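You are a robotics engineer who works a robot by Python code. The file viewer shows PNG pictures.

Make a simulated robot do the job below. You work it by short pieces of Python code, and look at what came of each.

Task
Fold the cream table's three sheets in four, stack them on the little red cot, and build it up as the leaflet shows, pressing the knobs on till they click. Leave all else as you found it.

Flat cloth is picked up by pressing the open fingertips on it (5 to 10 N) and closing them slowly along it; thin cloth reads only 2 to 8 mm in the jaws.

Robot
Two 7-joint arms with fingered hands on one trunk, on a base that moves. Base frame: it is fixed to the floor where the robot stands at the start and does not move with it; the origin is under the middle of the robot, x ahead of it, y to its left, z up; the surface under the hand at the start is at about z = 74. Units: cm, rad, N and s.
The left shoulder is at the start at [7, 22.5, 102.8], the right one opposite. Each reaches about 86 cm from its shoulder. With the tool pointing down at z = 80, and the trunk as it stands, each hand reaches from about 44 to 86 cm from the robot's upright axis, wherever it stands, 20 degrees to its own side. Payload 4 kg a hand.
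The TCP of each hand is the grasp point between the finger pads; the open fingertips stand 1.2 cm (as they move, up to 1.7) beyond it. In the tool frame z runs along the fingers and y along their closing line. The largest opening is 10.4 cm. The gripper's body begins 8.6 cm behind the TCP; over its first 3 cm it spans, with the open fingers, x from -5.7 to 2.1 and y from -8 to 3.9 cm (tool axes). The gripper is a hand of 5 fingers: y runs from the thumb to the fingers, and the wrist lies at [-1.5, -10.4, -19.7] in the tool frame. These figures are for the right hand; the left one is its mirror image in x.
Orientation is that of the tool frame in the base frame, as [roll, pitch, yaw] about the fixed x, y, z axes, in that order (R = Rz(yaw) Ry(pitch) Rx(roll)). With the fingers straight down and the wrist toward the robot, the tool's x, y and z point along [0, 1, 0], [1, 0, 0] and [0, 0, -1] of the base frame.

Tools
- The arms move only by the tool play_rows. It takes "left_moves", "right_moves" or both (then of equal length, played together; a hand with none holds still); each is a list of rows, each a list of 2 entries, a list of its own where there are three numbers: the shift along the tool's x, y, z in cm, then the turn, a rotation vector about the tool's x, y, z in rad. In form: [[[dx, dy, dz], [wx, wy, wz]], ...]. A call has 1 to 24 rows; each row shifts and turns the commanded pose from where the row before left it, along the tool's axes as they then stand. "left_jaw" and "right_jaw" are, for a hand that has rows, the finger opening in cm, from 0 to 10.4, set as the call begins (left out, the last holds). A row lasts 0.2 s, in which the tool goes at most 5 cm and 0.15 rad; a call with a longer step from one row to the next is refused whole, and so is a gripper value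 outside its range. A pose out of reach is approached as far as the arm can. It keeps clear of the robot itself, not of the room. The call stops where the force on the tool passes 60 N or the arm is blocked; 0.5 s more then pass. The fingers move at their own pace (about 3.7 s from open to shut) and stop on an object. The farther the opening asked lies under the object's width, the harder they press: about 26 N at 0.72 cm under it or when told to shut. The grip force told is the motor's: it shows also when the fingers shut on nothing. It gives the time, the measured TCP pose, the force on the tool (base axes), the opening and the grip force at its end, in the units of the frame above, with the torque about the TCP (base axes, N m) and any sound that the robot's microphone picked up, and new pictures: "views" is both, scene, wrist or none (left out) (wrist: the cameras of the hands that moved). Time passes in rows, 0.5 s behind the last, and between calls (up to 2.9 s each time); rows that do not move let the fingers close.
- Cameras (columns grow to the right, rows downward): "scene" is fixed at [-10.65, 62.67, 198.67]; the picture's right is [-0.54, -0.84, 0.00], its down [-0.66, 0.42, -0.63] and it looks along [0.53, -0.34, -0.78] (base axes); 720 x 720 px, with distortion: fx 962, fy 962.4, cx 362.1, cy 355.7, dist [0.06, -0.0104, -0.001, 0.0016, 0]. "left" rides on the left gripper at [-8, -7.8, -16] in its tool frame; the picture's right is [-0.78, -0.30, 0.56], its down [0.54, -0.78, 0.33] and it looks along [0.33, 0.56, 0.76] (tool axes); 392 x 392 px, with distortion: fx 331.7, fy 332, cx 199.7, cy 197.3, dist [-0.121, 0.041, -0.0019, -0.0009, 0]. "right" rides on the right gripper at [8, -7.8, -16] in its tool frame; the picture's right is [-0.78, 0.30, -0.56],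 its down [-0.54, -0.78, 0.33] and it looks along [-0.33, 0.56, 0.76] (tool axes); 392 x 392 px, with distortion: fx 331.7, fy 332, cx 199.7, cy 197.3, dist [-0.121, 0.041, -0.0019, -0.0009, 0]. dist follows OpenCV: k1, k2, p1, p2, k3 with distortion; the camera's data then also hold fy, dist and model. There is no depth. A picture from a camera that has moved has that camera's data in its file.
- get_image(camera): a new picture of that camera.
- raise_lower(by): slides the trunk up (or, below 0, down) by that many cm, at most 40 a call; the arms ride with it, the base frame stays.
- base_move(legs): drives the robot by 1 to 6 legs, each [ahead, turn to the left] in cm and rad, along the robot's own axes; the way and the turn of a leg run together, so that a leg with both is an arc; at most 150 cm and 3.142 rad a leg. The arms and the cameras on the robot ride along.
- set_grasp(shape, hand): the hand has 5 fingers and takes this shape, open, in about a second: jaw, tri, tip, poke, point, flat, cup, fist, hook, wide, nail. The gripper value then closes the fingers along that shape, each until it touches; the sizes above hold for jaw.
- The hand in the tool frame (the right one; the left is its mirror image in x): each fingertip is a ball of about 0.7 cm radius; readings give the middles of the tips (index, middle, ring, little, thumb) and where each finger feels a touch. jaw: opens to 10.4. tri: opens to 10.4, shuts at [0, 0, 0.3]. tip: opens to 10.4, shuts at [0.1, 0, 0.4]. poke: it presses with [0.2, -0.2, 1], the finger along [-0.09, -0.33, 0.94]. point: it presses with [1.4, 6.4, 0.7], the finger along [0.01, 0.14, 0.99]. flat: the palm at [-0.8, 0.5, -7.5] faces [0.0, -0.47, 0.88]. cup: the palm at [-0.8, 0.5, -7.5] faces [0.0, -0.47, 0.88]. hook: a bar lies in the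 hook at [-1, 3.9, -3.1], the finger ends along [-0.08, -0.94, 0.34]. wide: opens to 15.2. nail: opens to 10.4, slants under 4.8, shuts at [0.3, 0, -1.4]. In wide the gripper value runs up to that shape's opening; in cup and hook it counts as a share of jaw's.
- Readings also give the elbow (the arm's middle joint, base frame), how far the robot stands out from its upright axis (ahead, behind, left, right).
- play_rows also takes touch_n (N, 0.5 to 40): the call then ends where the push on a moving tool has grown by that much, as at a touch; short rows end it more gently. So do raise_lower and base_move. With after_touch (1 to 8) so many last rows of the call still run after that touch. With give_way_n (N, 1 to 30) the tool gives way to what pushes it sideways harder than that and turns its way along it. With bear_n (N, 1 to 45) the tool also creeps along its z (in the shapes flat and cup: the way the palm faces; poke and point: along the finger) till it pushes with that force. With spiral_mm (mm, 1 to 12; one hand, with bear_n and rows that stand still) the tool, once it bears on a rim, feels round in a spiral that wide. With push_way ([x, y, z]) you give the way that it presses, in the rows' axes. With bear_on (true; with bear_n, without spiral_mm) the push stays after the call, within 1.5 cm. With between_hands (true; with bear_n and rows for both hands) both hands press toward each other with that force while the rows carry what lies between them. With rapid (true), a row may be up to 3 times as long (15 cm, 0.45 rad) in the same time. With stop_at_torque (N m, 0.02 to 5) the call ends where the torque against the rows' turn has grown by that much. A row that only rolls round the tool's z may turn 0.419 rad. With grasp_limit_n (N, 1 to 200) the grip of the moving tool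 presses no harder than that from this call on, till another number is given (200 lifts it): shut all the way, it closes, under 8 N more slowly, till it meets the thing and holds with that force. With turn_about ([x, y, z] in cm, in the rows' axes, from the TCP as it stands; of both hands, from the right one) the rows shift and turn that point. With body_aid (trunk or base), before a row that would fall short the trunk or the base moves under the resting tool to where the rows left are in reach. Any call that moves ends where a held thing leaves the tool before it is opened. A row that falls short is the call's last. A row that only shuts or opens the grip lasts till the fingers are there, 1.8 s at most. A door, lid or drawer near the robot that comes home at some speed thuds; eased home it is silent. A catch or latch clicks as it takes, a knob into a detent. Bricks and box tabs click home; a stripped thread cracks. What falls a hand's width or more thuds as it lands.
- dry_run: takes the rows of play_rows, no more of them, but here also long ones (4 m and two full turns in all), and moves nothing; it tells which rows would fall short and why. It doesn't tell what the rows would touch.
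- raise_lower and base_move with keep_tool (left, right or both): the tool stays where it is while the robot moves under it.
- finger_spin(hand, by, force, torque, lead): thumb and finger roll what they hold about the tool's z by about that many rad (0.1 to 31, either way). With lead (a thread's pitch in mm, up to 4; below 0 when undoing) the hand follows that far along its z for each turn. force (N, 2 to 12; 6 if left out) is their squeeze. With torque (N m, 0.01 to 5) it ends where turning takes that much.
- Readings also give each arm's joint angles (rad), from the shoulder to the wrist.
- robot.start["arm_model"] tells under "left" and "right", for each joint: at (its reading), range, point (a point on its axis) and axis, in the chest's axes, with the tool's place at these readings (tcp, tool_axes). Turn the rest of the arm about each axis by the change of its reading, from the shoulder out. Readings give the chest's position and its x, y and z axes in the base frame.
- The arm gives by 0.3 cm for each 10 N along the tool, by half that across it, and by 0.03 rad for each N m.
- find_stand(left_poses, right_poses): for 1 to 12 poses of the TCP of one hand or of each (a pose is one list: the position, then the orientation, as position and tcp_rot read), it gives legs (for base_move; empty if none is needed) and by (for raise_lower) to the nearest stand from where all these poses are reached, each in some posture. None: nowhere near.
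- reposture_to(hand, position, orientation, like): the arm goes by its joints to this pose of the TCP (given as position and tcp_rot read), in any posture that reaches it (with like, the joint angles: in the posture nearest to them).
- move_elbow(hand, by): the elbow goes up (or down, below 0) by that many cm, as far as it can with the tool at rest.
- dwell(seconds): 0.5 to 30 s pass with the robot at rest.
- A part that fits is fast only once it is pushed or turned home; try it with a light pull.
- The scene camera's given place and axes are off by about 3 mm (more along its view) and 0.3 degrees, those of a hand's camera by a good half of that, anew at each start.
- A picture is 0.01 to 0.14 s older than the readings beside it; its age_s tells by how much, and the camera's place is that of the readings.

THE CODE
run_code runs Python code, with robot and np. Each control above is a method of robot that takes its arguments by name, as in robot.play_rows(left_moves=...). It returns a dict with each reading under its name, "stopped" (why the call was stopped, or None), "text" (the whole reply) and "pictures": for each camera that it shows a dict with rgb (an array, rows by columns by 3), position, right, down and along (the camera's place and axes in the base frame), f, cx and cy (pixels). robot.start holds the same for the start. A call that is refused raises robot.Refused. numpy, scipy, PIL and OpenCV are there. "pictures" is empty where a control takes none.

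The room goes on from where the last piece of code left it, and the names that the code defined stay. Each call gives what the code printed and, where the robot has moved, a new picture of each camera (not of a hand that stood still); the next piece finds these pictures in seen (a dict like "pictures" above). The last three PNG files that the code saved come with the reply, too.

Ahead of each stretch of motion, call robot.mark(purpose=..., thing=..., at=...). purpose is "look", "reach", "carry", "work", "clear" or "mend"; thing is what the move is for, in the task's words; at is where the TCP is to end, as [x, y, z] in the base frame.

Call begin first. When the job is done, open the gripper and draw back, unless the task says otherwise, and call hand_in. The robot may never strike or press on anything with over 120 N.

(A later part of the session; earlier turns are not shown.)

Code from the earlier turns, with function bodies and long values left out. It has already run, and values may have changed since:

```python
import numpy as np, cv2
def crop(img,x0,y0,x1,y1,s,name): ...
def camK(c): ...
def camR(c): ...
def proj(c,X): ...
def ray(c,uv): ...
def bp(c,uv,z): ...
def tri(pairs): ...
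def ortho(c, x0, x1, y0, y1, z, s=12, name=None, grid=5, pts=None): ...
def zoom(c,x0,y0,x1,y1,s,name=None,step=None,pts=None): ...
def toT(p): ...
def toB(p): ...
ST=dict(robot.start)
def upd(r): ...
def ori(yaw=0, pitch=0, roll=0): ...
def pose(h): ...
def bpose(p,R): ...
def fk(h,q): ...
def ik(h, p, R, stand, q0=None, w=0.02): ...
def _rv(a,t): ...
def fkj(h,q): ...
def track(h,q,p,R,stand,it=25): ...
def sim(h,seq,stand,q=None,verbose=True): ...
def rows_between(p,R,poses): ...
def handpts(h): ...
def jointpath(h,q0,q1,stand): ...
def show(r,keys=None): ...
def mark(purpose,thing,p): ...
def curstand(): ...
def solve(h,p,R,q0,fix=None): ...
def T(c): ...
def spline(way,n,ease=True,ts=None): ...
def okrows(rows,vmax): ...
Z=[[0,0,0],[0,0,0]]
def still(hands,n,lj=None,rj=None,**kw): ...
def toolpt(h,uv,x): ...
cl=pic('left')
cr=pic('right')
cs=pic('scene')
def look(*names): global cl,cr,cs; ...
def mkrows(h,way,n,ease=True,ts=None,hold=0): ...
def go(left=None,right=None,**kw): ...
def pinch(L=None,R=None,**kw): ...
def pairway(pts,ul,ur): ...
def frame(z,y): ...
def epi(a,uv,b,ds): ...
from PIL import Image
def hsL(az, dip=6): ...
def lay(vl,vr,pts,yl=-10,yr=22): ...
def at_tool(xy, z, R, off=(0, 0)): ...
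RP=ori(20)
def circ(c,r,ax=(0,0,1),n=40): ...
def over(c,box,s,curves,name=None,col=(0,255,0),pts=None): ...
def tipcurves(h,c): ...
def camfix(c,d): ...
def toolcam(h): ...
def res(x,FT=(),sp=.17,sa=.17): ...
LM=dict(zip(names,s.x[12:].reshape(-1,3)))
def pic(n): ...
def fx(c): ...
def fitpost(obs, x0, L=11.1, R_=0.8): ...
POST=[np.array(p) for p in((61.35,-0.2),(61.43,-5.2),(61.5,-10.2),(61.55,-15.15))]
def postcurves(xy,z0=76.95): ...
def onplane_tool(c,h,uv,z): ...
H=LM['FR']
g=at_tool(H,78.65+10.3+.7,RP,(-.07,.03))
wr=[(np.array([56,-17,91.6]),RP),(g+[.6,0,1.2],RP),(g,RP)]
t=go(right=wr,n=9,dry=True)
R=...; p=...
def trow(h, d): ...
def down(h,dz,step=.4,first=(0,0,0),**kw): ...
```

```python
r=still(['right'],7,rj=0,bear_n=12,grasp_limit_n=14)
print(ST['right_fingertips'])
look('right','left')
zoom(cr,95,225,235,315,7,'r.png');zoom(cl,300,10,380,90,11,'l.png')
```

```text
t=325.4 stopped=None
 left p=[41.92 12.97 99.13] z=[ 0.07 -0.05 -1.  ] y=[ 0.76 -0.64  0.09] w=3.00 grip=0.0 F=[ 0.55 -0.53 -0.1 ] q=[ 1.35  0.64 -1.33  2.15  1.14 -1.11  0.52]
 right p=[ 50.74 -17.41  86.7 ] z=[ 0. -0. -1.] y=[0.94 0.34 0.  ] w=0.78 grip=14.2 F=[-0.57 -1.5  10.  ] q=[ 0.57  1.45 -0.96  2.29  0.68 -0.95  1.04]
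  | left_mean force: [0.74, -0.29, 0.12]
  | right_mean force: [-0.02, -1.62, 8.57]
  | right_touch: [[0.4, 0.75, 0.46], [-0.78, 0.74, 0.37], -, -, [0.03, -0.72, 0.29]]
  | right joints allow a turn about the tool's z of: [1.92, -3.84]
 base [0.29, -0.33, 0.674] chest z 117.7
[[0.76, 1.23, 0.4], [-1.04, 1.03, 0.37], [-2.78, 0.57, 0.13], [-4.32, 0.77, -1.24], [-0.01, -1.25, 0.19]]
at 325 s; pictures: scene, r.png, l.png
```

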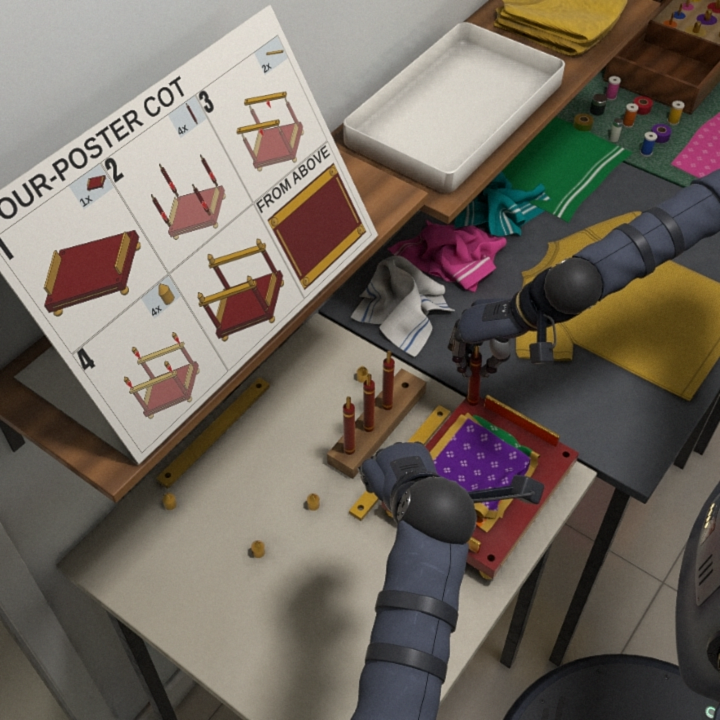

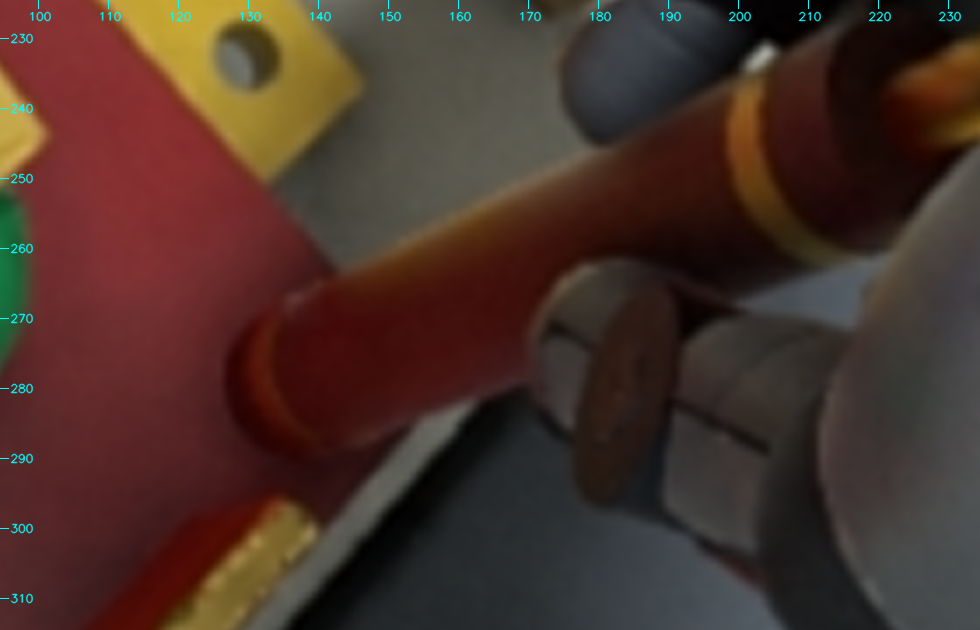

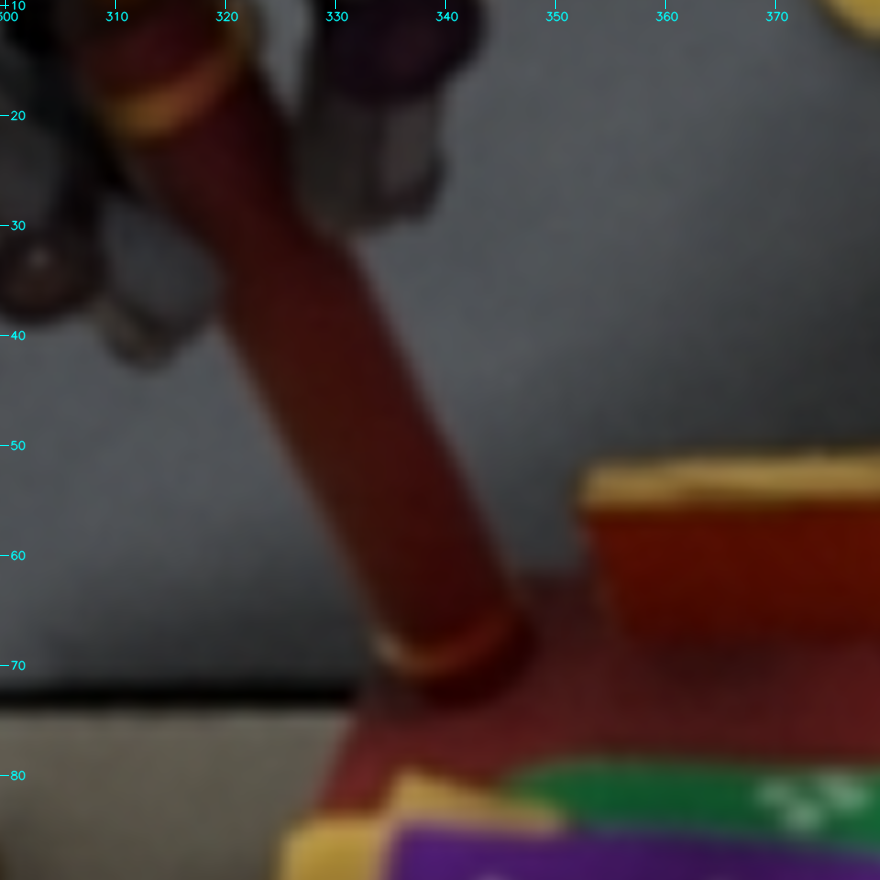

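```python
B0=dict(r=cr,l=cl)
r=show(robot.play_rows(right_moves=[trow('right',(0,0,.25))]*3+[Z]*2))
look('right','left')
im=np.vstack([np.hstack([zoom(c,105,235,175,305,7) for c in(B0['r'],cr)]),np.hstack([zoom(c,310,30,380,100,7) for c in(B0['l'],cl)])]);Image.fromarray(im).save('a.png')
```

```text
t=326.4 stopped=None
 left p=[42.02 12.94 99.12] z=[ 0.07 -0.05 -1.  ] y=[ 0.76 -0.64  0.09] w=3.00 grip=0.1 F=[ 0.42 -0.59  0.4 ] q=[ 1.35  0.64 -1.32  2.15  1.14 -1.11  0.52]
 right p=[ 50.72 -17.49  86.84] z=[-0. -0. -1.] y=[ 0.94  0.34 -0.  ] w=0.78 grip=14.2 F=[ 0.36 -0.46 -0.6 ] q=[ 0.58  1.46 -0.96  2.29  0.69 -0.95  1.03]
  | left_mean force: [0.56, -0.38, 0.4]
  | right_mean force: [0.56, -0.32, -0.75]
  | right_touch: [[0.24, 0.89, 0.41], [-0.78, 0.7, 0.45], -, -, [0.09, -0.7, 0.24]]
  | right joints allow a turn about the tool's z of: [1.92, -3.84]
 base [0.29, -0.33, 0.674] chest z 117.7
at 326 s; pictures: scene, a.png
```

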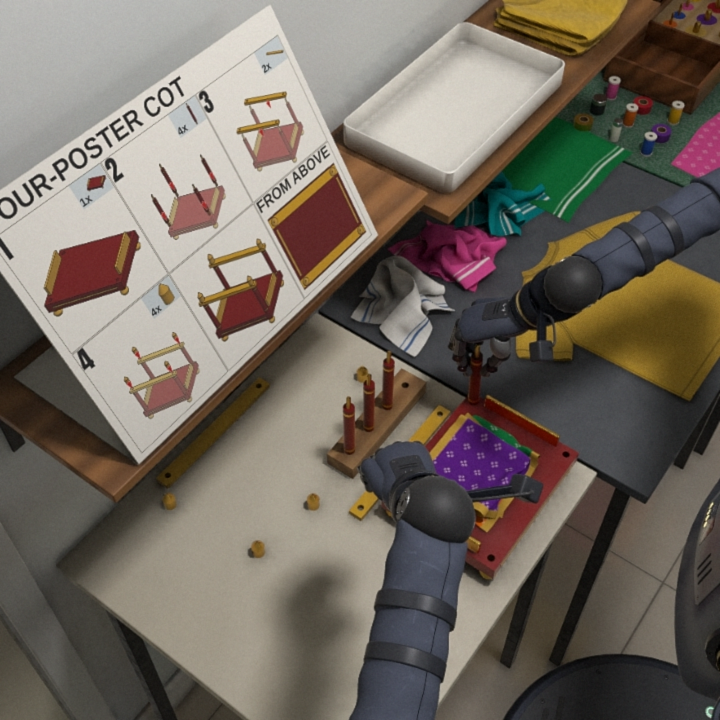

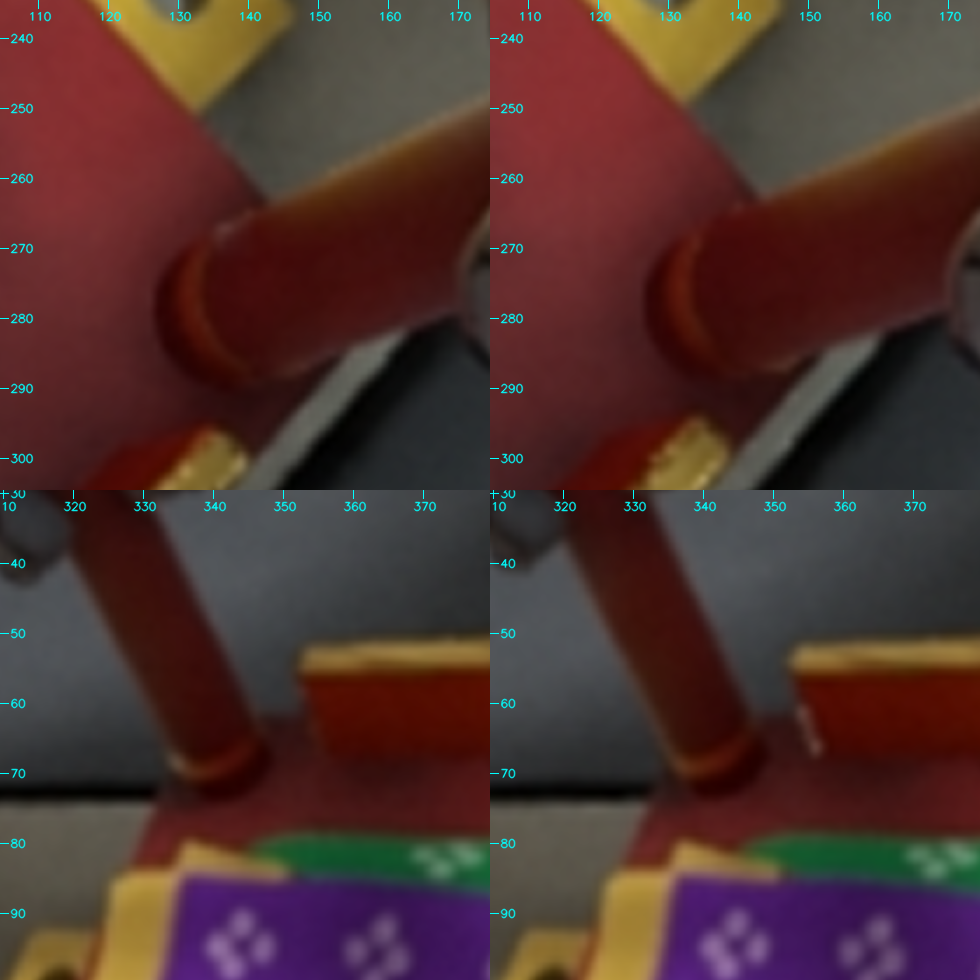

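```python
B0=dict(r=cr,l=cl)
r=show(robot.play_rows(right_moves=[trow('right',(0,0,.2))]*2+[Z]*2))
look('right','left')
im=np.vstack([np.hstack([zoom(c,105,235,175,305,7) for c in(B0['r'],cr)]),np.hstack([zoom(c,310,30,380,100,7) for c in(B0['l'],cl)])]);Image.fromarray(im).save('a.png')
```

```text
t=327.3 stopped=None
 left p=[42.03 12.93 99.1 ] z=[ 0.07 -0.05 -1.  ] y=[ 0.76 -0.64  0.09] w=3.00 grip=0.0 F=[ 0.36 -0.46  0.4 ] q=[ 1.35  0.64 -1.32  2.15  1.14 -1.11  0.52]
 right p=[ 50.76 -17.48  87.25] z=[-0. -0. -1.] y=[ 0.94  0.34 -0.  ] w=0.78 grip=14.4 F=[-0.66 -1.46 -0.3 ] q=[ 0.59  1.46 -0.95  2.29  0.71 -0.96  1.02]
  | left_mean force: [0.55, -0.36, 0.4]
  | right_mean force: [-0.18, -1.42, -0.19]
  | right_touch: [[0.35, 0.95, 0.36], [-0.79, 0.71, 0.49], -, -, [0.09, -0.69, 0.26]]
  | right joints allow a turn about the tool's z of: [1.92, -3.84]
 base [0.29, -0.33, 0.674] chest z 117.7
at 327 s; pictures: scene, right, a.png
```

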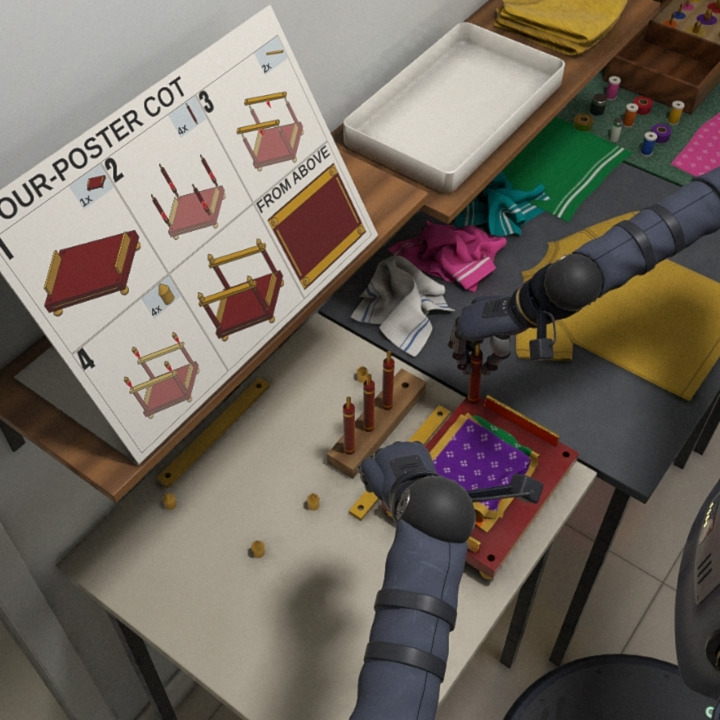

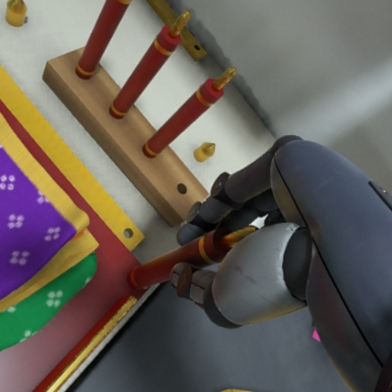

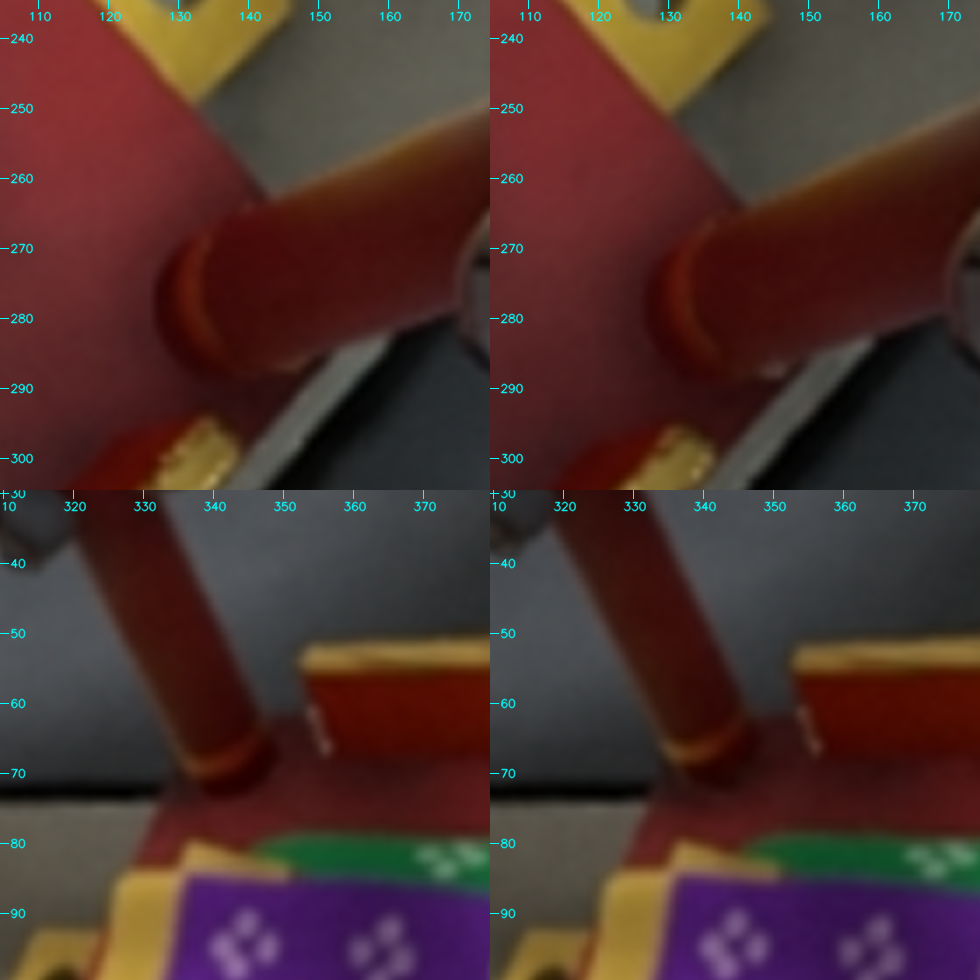

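```python
mark('work','post 1, press home',(50.7,-17.5,86.7))
r=show(robot.play_rows(right_moves=[trow('right',(-.03,-.03,-.4))]+[Z]*9,right_jaw=0,bear_n=25,grasp_limit_n=18))
print(ST['right_fingertips'])
B0=dict(r=cr,l=cl)
look('right','left')
im=np.vstack([np.hstack([zoom(c,110,215,250,315,4) for c in(B0['r'],cr)]),np.hstack([zoom(c,280,0,380,100,5.6) for c in(B0['l'],cl)])]);Image.fromarray(im).save('a.png')
```

```text
t=329.8 stopped=None
 left p=[41.93 12.99 99.12] z=[ 0.07 -0.05 -1.  ] y=[ 0.76 -0.64  0.09] w=3.00 grip=0.0 F=[1.09 0.34 0.3 ] q=[ 1.35  0.64 -1.33  2.15  1.14 -1.11  0.52]
 right p=[ 50.71 -17.4   82.37] z=[ 0. -0. -1.] y=[ 0.94  0.34 -0.  ] w=0.15 grip=16.6 F=[-1.1  0.2  9.5] q=[ 0.5   1.39 -1.    2.22  0.54 -0.9   1.08]
  | left_mean force: [0.81, 0.26, 0.12]
  | right_mean force: [-0.5, -0.32, 4.73]
  | right_touch: [-, [-1.06, -0.23, 0.35], -, -, [-0.49, -1.19, -1.78]]
  | right joints allow a turn about the tool's z of: [1.92, -0.524]
 base [0.28, -0.34, 0.674] chest z 117.7
[[0.46, 0.67, 0.33], [-0.96, 0.3, 0.26], [-2.84, 0.21, 0.16], [-4.34, 0.43, -1.19], [0.17, -0.37, 0.17]]
at 330 s; pictures: scene, right, a.png
```

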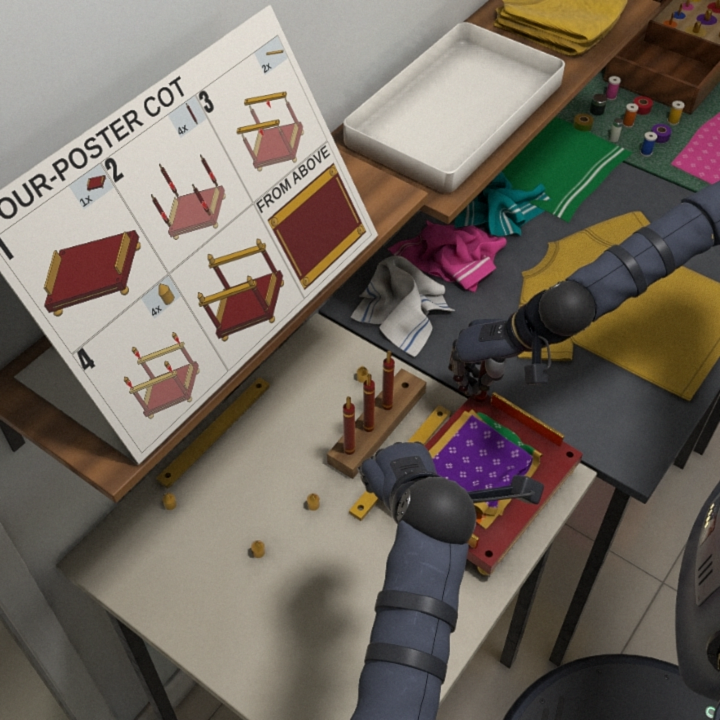

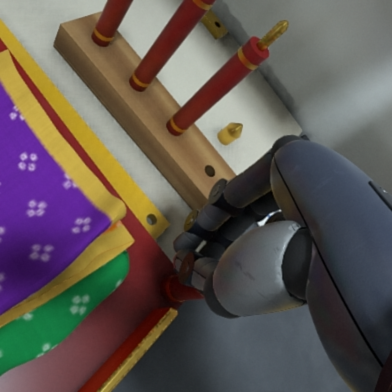

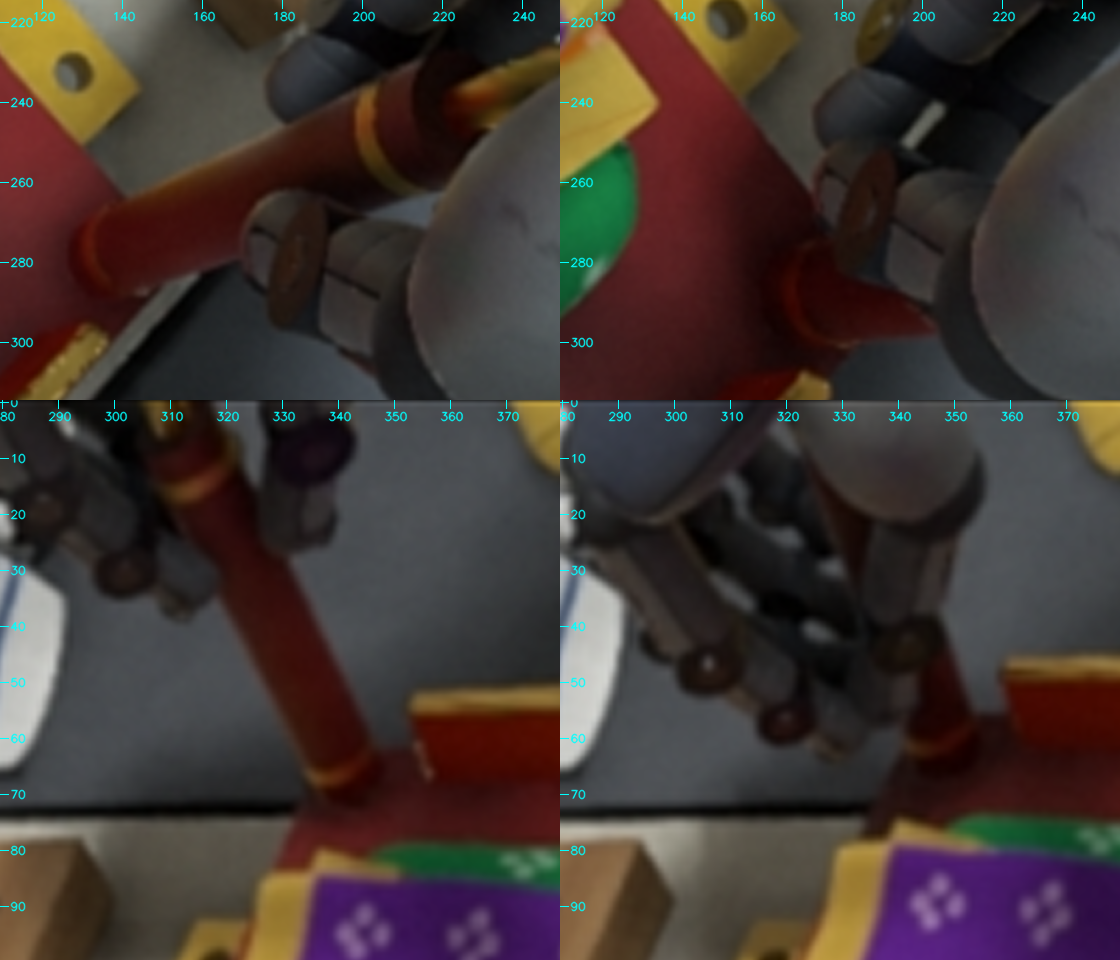

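```python
look('right','left','scene')
p,R=pose('right')
f1=bp(cr,np.array([(175,288)]),78.65)[0];f2=bp(cl,np.array([(347.5,61)]),78.65)[0];print(f1,f2,R.T@(f1-p))
print(robot.dwell(seconds=.5)['text'].split('right_position')[1].split('trunk')[0])
ortho(cs,28,58,-23,9,78.65,26,'b.png',pts=[LM[k] for k in('FL','FR','NL','NR')])
zoom(cr,140,220,260,340,7,'r.png');zoom(cs,440,320,520,420,9,'a.png')
```

```text
[ 50.45 -19.14  78.65] [ 50.52 -19.11  78.65] [-1.52 -0.84  3.73]
: [53.59, 1.65, 82.35]
right_tcp_rot: [-3.14, 0.005, 2.281]
right_contact_force: [-1.0, 0.1, 8.8]
right_mean force: [-1.03, -0.05, 9.04]
right_ft_torque: [0.1, -0.12, 0.09]
right_width: 0.07
right_grip_force: 18.3
right_shape: jaw
right_fingertips: [[0.7, 0.61, 0.25], [-0.98, 0.34, 0.29], [-2.78, 0.02, 0.14], [-4.33, 0.27, -1.23], [0.23, -0.11, 0.02]]
right_touch: [-, [-0.9, -0.1, 0.18], -, -, [-0.64, -1.2, -1.95]]
right_joint angles: [0.497, 1.393, -1.002, 2.218, 0.543, -0.897, 1.082]
right_elbow: [43.1, -35.6, 111.6]
at 330 s; pictures: scene, b.png, r.png, a.png
```

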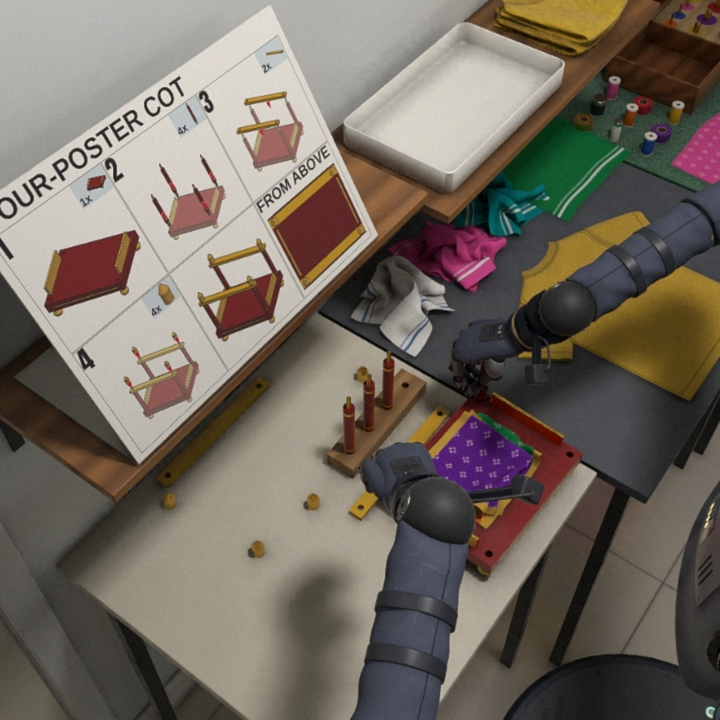

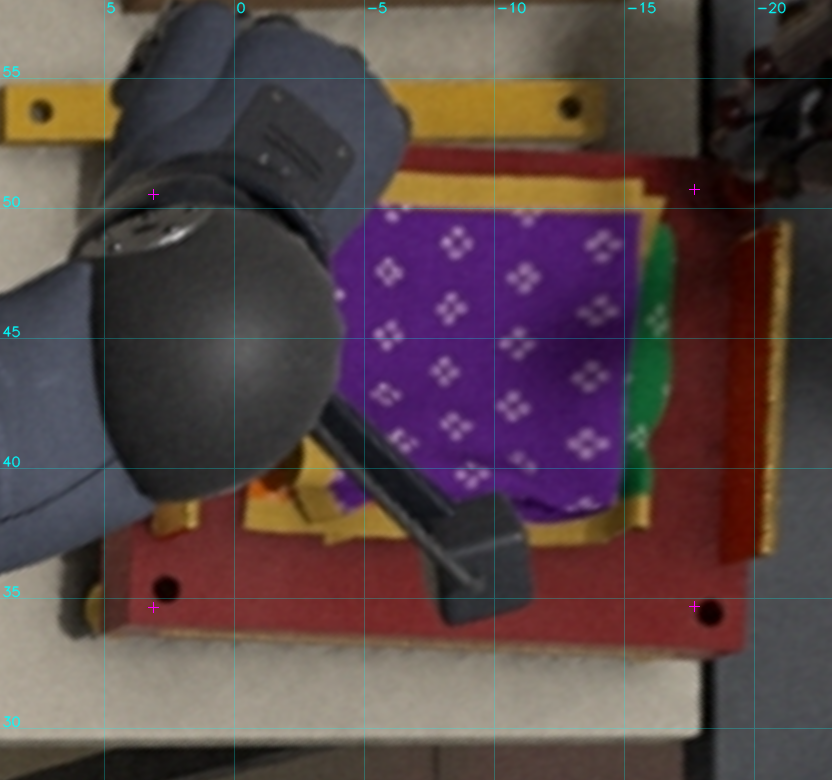

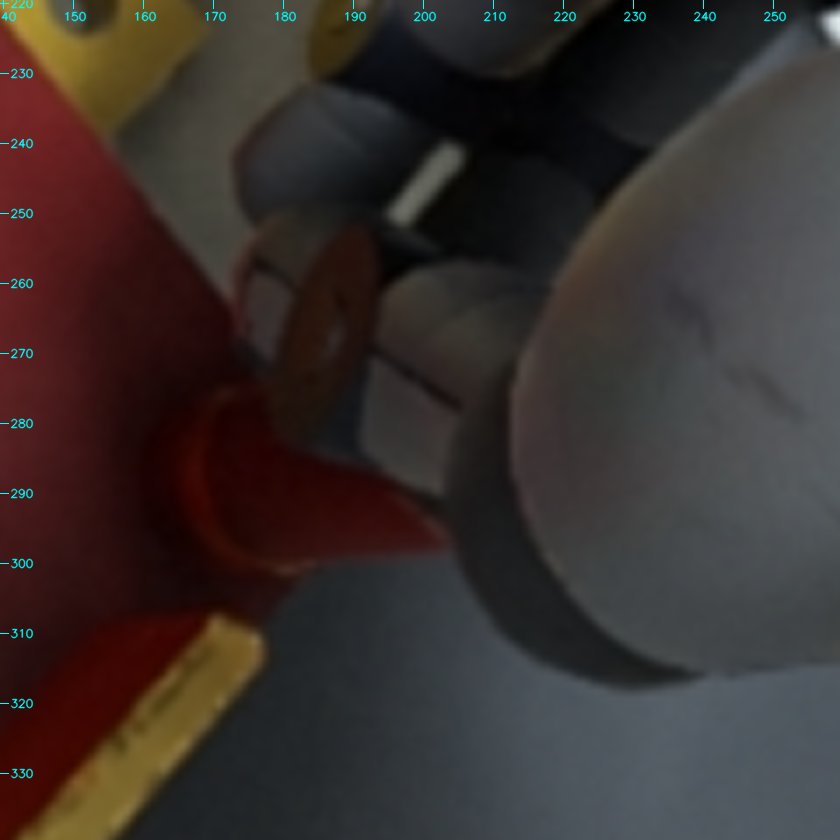

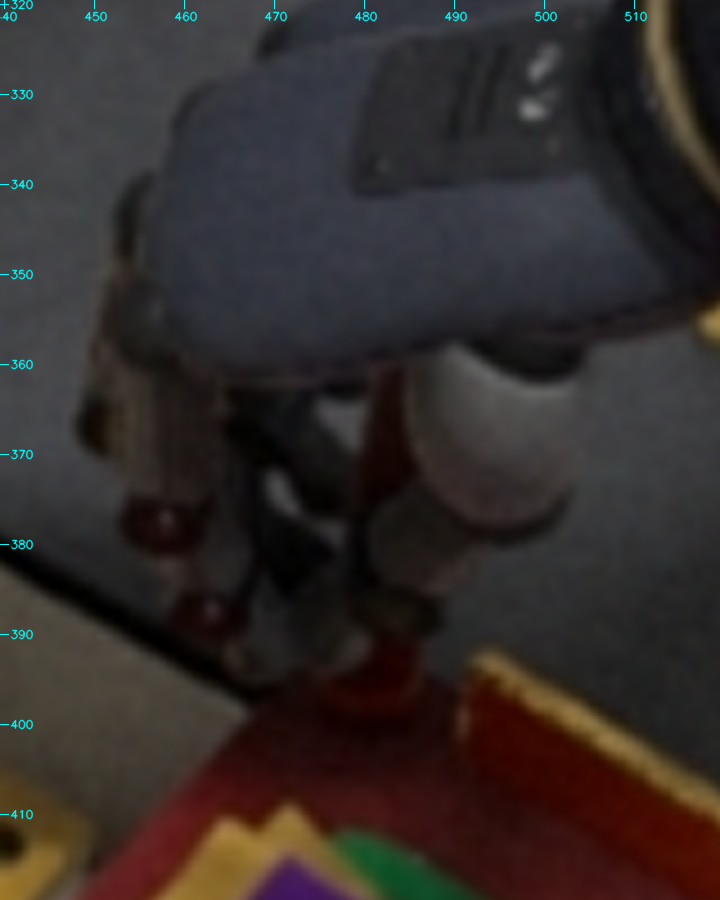

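```python
mark('mend','post 1 (let go, rise clear)',p+[0,0,11])
r=show(robot.play_rows(right_moves=[[[.1,0,-.3],[0,0,0]],[[.05,-.1,-.3],[0,0,0]],[[0,-.2,-.4],[0,0,0]],[[0,-.2,-.5],[0,0,0]],[[0,-.1,-.6],[0,0,0]],[[0,0,-.8],[0,0,0]]],right_jaw=3.0,grasp_limit_n=10))
print(ST['right_fingertips'])
look('right','left')
zoom(cr,120,200,260,340,6,'r.png');zoom(cl,290,0,390,100,8,'l.png')
```

```text
t=331.9 stopped=None
 left p=[42.02 12.93 99.11] z=[ 0.07 -0.05 -1.  ] y=[ 0.76 -0.64  0.09] w=3.00 grip=0.1 F=[1.04 0.78 0.3 ] q=[ 1.35  0.64 -1.32  2.15  1.14 -1.11  0.52]
 right p=[ 50.03 -17.55  84.83] z=[-0. -0. -1.] y=[ 0.94  0.34 -0.  ] w=3.00 grip=0.1 F=[-0.42 -2.52 -0.9 ] q=[ 0.52  1.45 -0.97  2.28  0.61 -0.93  1.08]
  | right joints allow a turn about the tool's z of: [1.92, -3.84]
 base [0.29, -0.33, 0.674] chest z 117.7
[[0.7, 2.15, 0.43], [-1.1, 2.16, 0.45], [-2.76, 2.18, 0.12], [-4.16, 2.35, -1.29], [-0.01, -2.3, 0.36]]
at 332 s; pictures: scene, right, r.png, l.png
```

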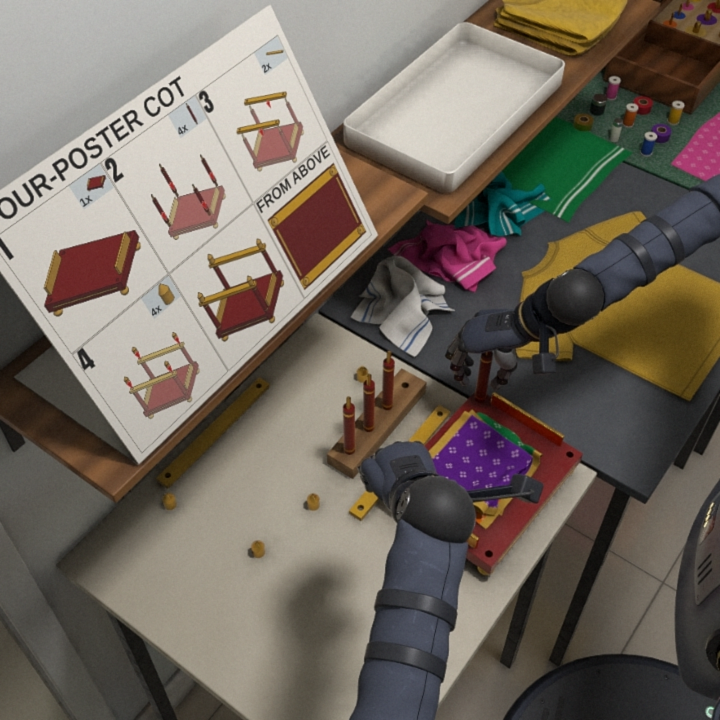

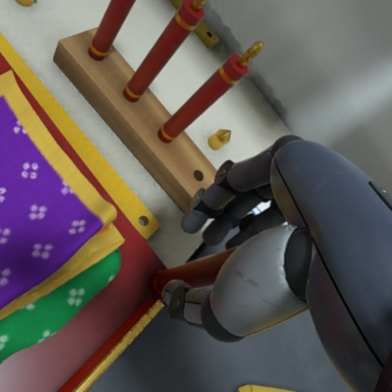

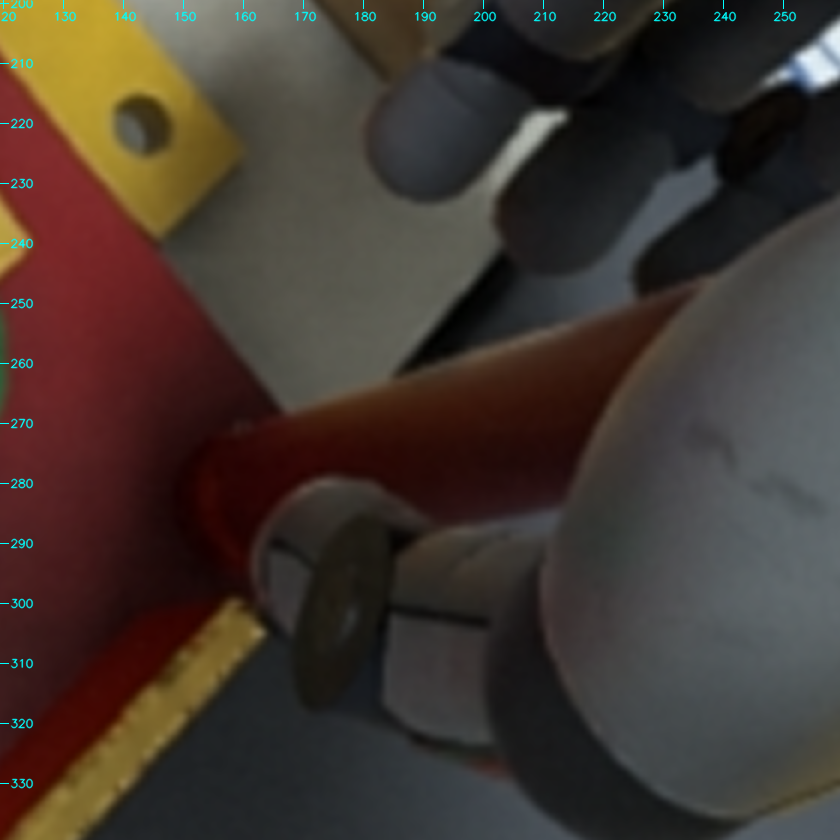

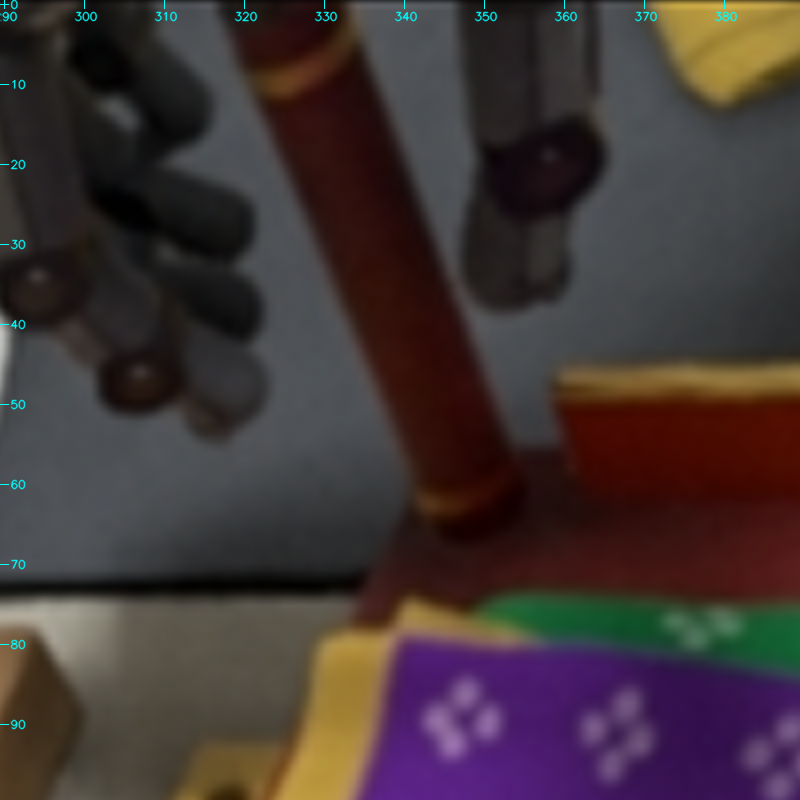

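```python
p,R=pose('right')
LP=ori(-25)
g=at_tool(POST[0],85.3,LP,(.08,0))
wr=[(p+[0,0,5],R),(p+[0,-.3,10],R),((49,-27,99),ori(25))]
wl=[((51,6,97),ori(-32,2)),(g+[-1.2,.6,9.2],LP),(g+[0,0,6.8],LP)]
t=go(left=wl,right=wr,n=12,dry=True)
sim('left',wl+[(g,LP)],curstand())
if 'every row' in t:
    mark('reach','post 2',g)
    go(left=wl,right=wr,n=12,hold=1)
    look('left','scene','right')
    cv_=sum([postcurves(q) for q in POST[:3]],[])
    over(cl,(170,90,390,330),4.2,cv_+tipcurves('left',cl),'l.png')
    ortho(cs,28,58,-23,9,78.65,26,'b.png',pts=[LM[k] for k in('FL','FR','NL','NR')])
```

```text
dry n=12: every row is in reach
left (51, 6, 97) err 0.0 mg 0.68 [ 1.39  0.28 -1.4   1.76  1.03 -1.15  0.64] elb [ 27.73  40.24 112.09]
left [60.12  0.33 94.5 ] err 0.0 mg 0.35 [ 1.39 -0.05 -1.43  1.23  1.01 -1.1   0.58] elb [ 31.67  30.09 112.08]
left [61.32 -0.27 92.1 ] err 0.0 mg 0.31 [ 1.35 -0.09 -1.42  1.14  0.98 -1.05  0.54] elb [ 31.67  28.53 110.66]
left [61.32 -0.27 85.3 ] err 0.0 mg 0.29 [ 1.21 -0.12 -1.42  1.07  0.87 -0.97  0.5 ] elb [ 30.56  27.46 106.33]
t=334.9 stopped=None
 left p=[61.36 -0.24 92.14] z=[-0. -0. -1.] y=[ 0.91 -0.42 -0.  ] w=3.00 grip=0.1 F=[-0.17  0.39  0.9 ] q=[ 1.4  -0.09 -1.49  1.14  1.05 -1.02  0.56]
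 right p=[ 49.07 -27.08  98.99] z=[ 0.01  0.   -1.  ] y=[0.91 0.42 0.01] w=3.00 grip=0.1 F=[-0.07 -1.9  -1.8 ] q=[ 0.74  1.99 -0.91  2.3   1.45 -0.67  0.43]
  | left joints allow a turn about the tool's z of: [1.047, -0.873]
  | right joints allow a turn about the tool's z of: [1.222, -3.491]
 base [0.29, -0.33, 0.674] chest z 117.5
at 335 s; pictures: scene, right, left, l.png, b.png
```

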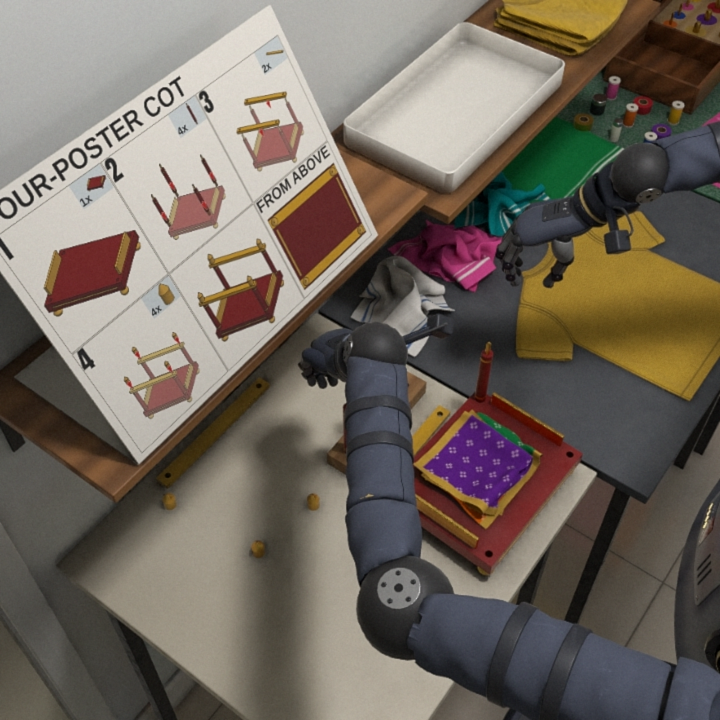

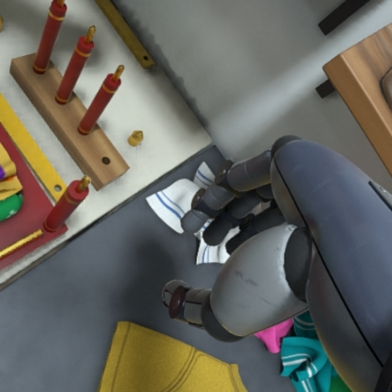

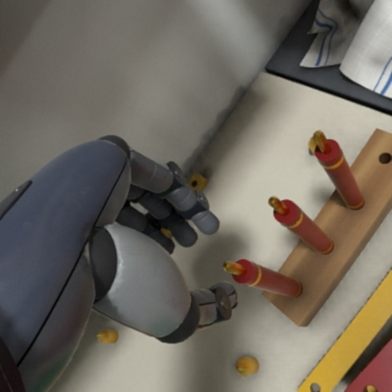

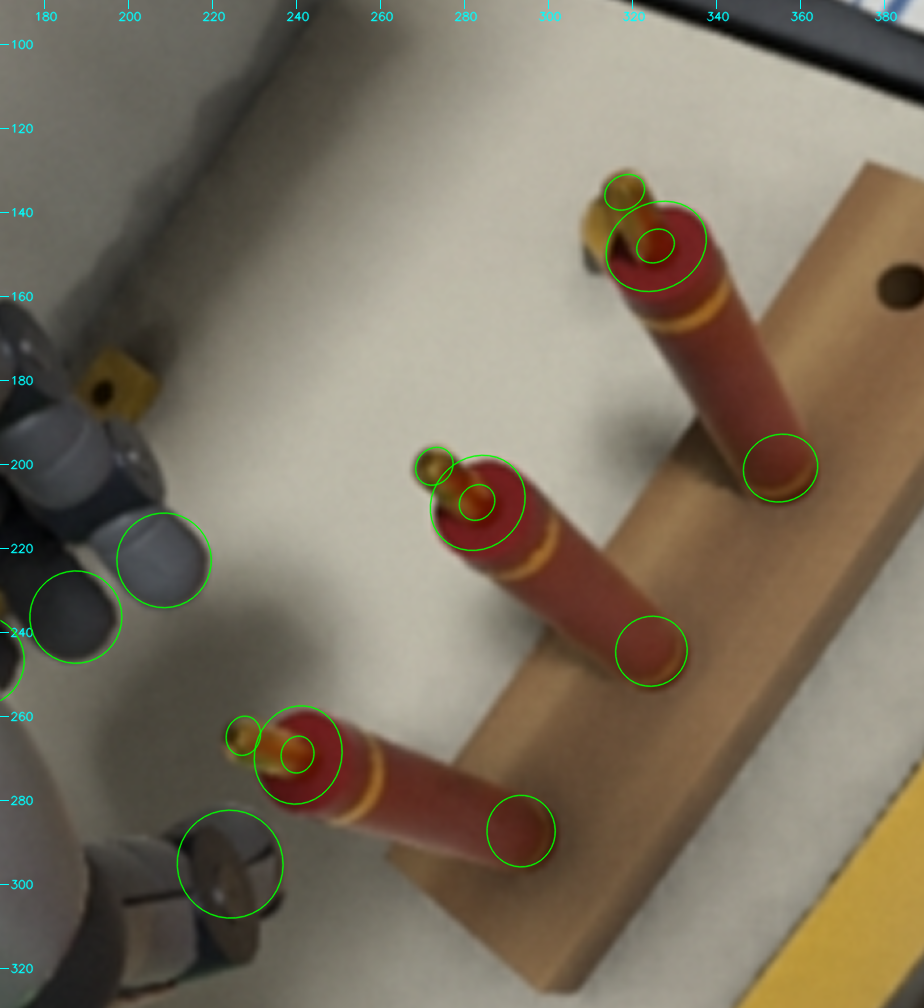

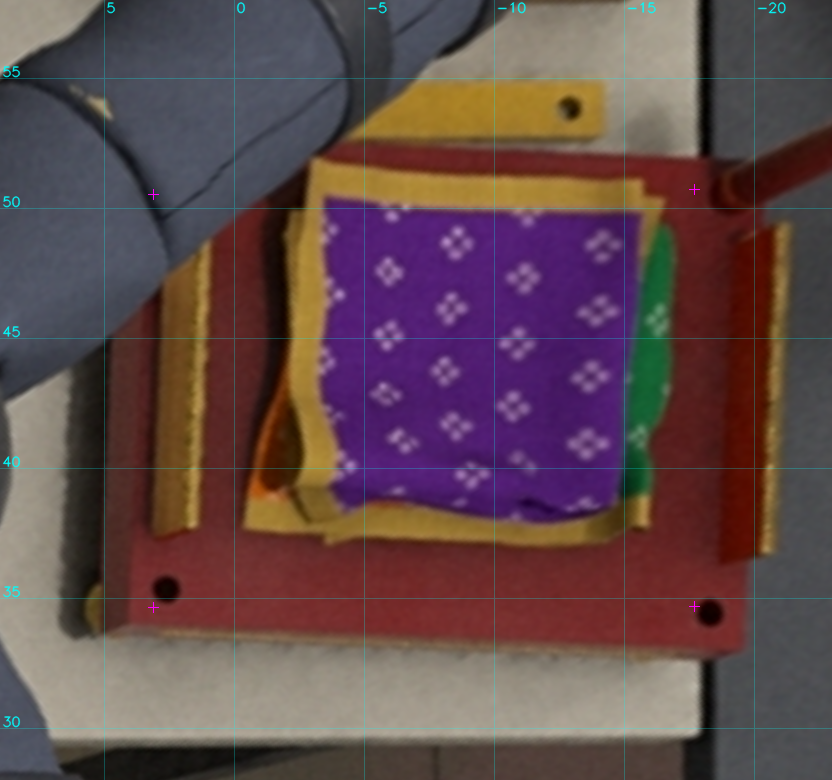

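```python
def grab_post(h,g,R,n=5):
    mark('reach','post',g)
    go(**{h:[(g,R)]},n=n,quiet=True)
    r=show(robot.play_rows(**{h+'_moves':[Z]*7,h+'_jaw':0},grasp_limit_n=7))
    tc=r.get(h+'_touch');ok=bool(tc) and tc[0] is not None and tc[1] is not None and tc[4] is not None and .6<ST[h+'_width']<1.2
    print(ST[h+'_fingertips'],ok);return ok
if grab_post('left',g+[.02,-.02,0],LP):
    p,R=pose('left');mark('carry','post 2',p+[0,0,4])
    r=go(left=[(p+[0,0,3.5],LP)],n=4,lj=0,grasp_limit_n=10)
look('left','right')
over(cl,(150,200,300,320),6,tipcurves('left',cl),'l.png')
```

```text
t=339.7 stopped=None
 left p=[61.34 -0.32 85.31] z=[ 0.  0. -1.] y=[ 0.91 -0.42 -0.  ] w=0.67 grip=7.5 F=[ 0.36 -1.31  0.2 ] q=[ 1.29 -0.11 -1.56  1.07  0.96 -0.9   0.57]
 right p=[ 49.06 -27.07  98.97] z=[ 0.01  0.   -1.  ] y=[0.91 0.42 0.01] w=3.00 grip=0.0 F=[ 0.28 -1.81 -1.5 ] q=[ 0.74  1.99 -0.91  2.3   1.44 -0.66  0.44]
  | left_mean force: [0.8, -1.05, 0.25]
  | left_touch: [[-0.39, 0.65, 0.38], [0.6, 0.52, 0.36], -, -, [-0.03, -0.87, 0.32]]
  | right_mean force: [0.8, -1.58, -1.4]
  | left joints allow a turn about the tool's z of: [0.873, -0.873]
 base [0.29, -0.33, 0.674] chest z 117.7
[[-0.74, 1.08, 0.5], [1.11, 0.82, 0.39], [2.69, 0.41, -0.04], [4.27, 0.66, -1.19], [-0.01, -1.46, 0.27]] True
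t=341.5 stopped=None
 left p=[61.29 -0.31 88.84] z=[ 0.01 -0.   -1.  ] y=[ 0.91 -0.42  0.01] w=0.70 grip=10.2 F=[ 0.57  0.1  -1.1 ] q=[ 1.33 -0.09 -1.52  1.12  0.99 -0.96  0.58]
 right p=[ 49.06 -27.07  98.97] z=[ 0.01  0.   -1.  ] y=[0.91 0.42 0.01] w=3.00 grip=0.1 F=[ 0.18 -1.78 -1.5 ] q=[ 0.74  1.99 -0.91  2.3   1.44 -0.66  0.44]
  | left_touch: [[-0.52, 0.75, 0.46], [0.66, 0.54, 0.26], -, -, [-0.06, -0.79, 0.29]]
  | left joints allow a turn about the tool's z of: [0.873, -0.873]
 base [0.29, -0.33, 0.674] chest z 117.7
at 342 s; pictures: scene, left, l.png
```

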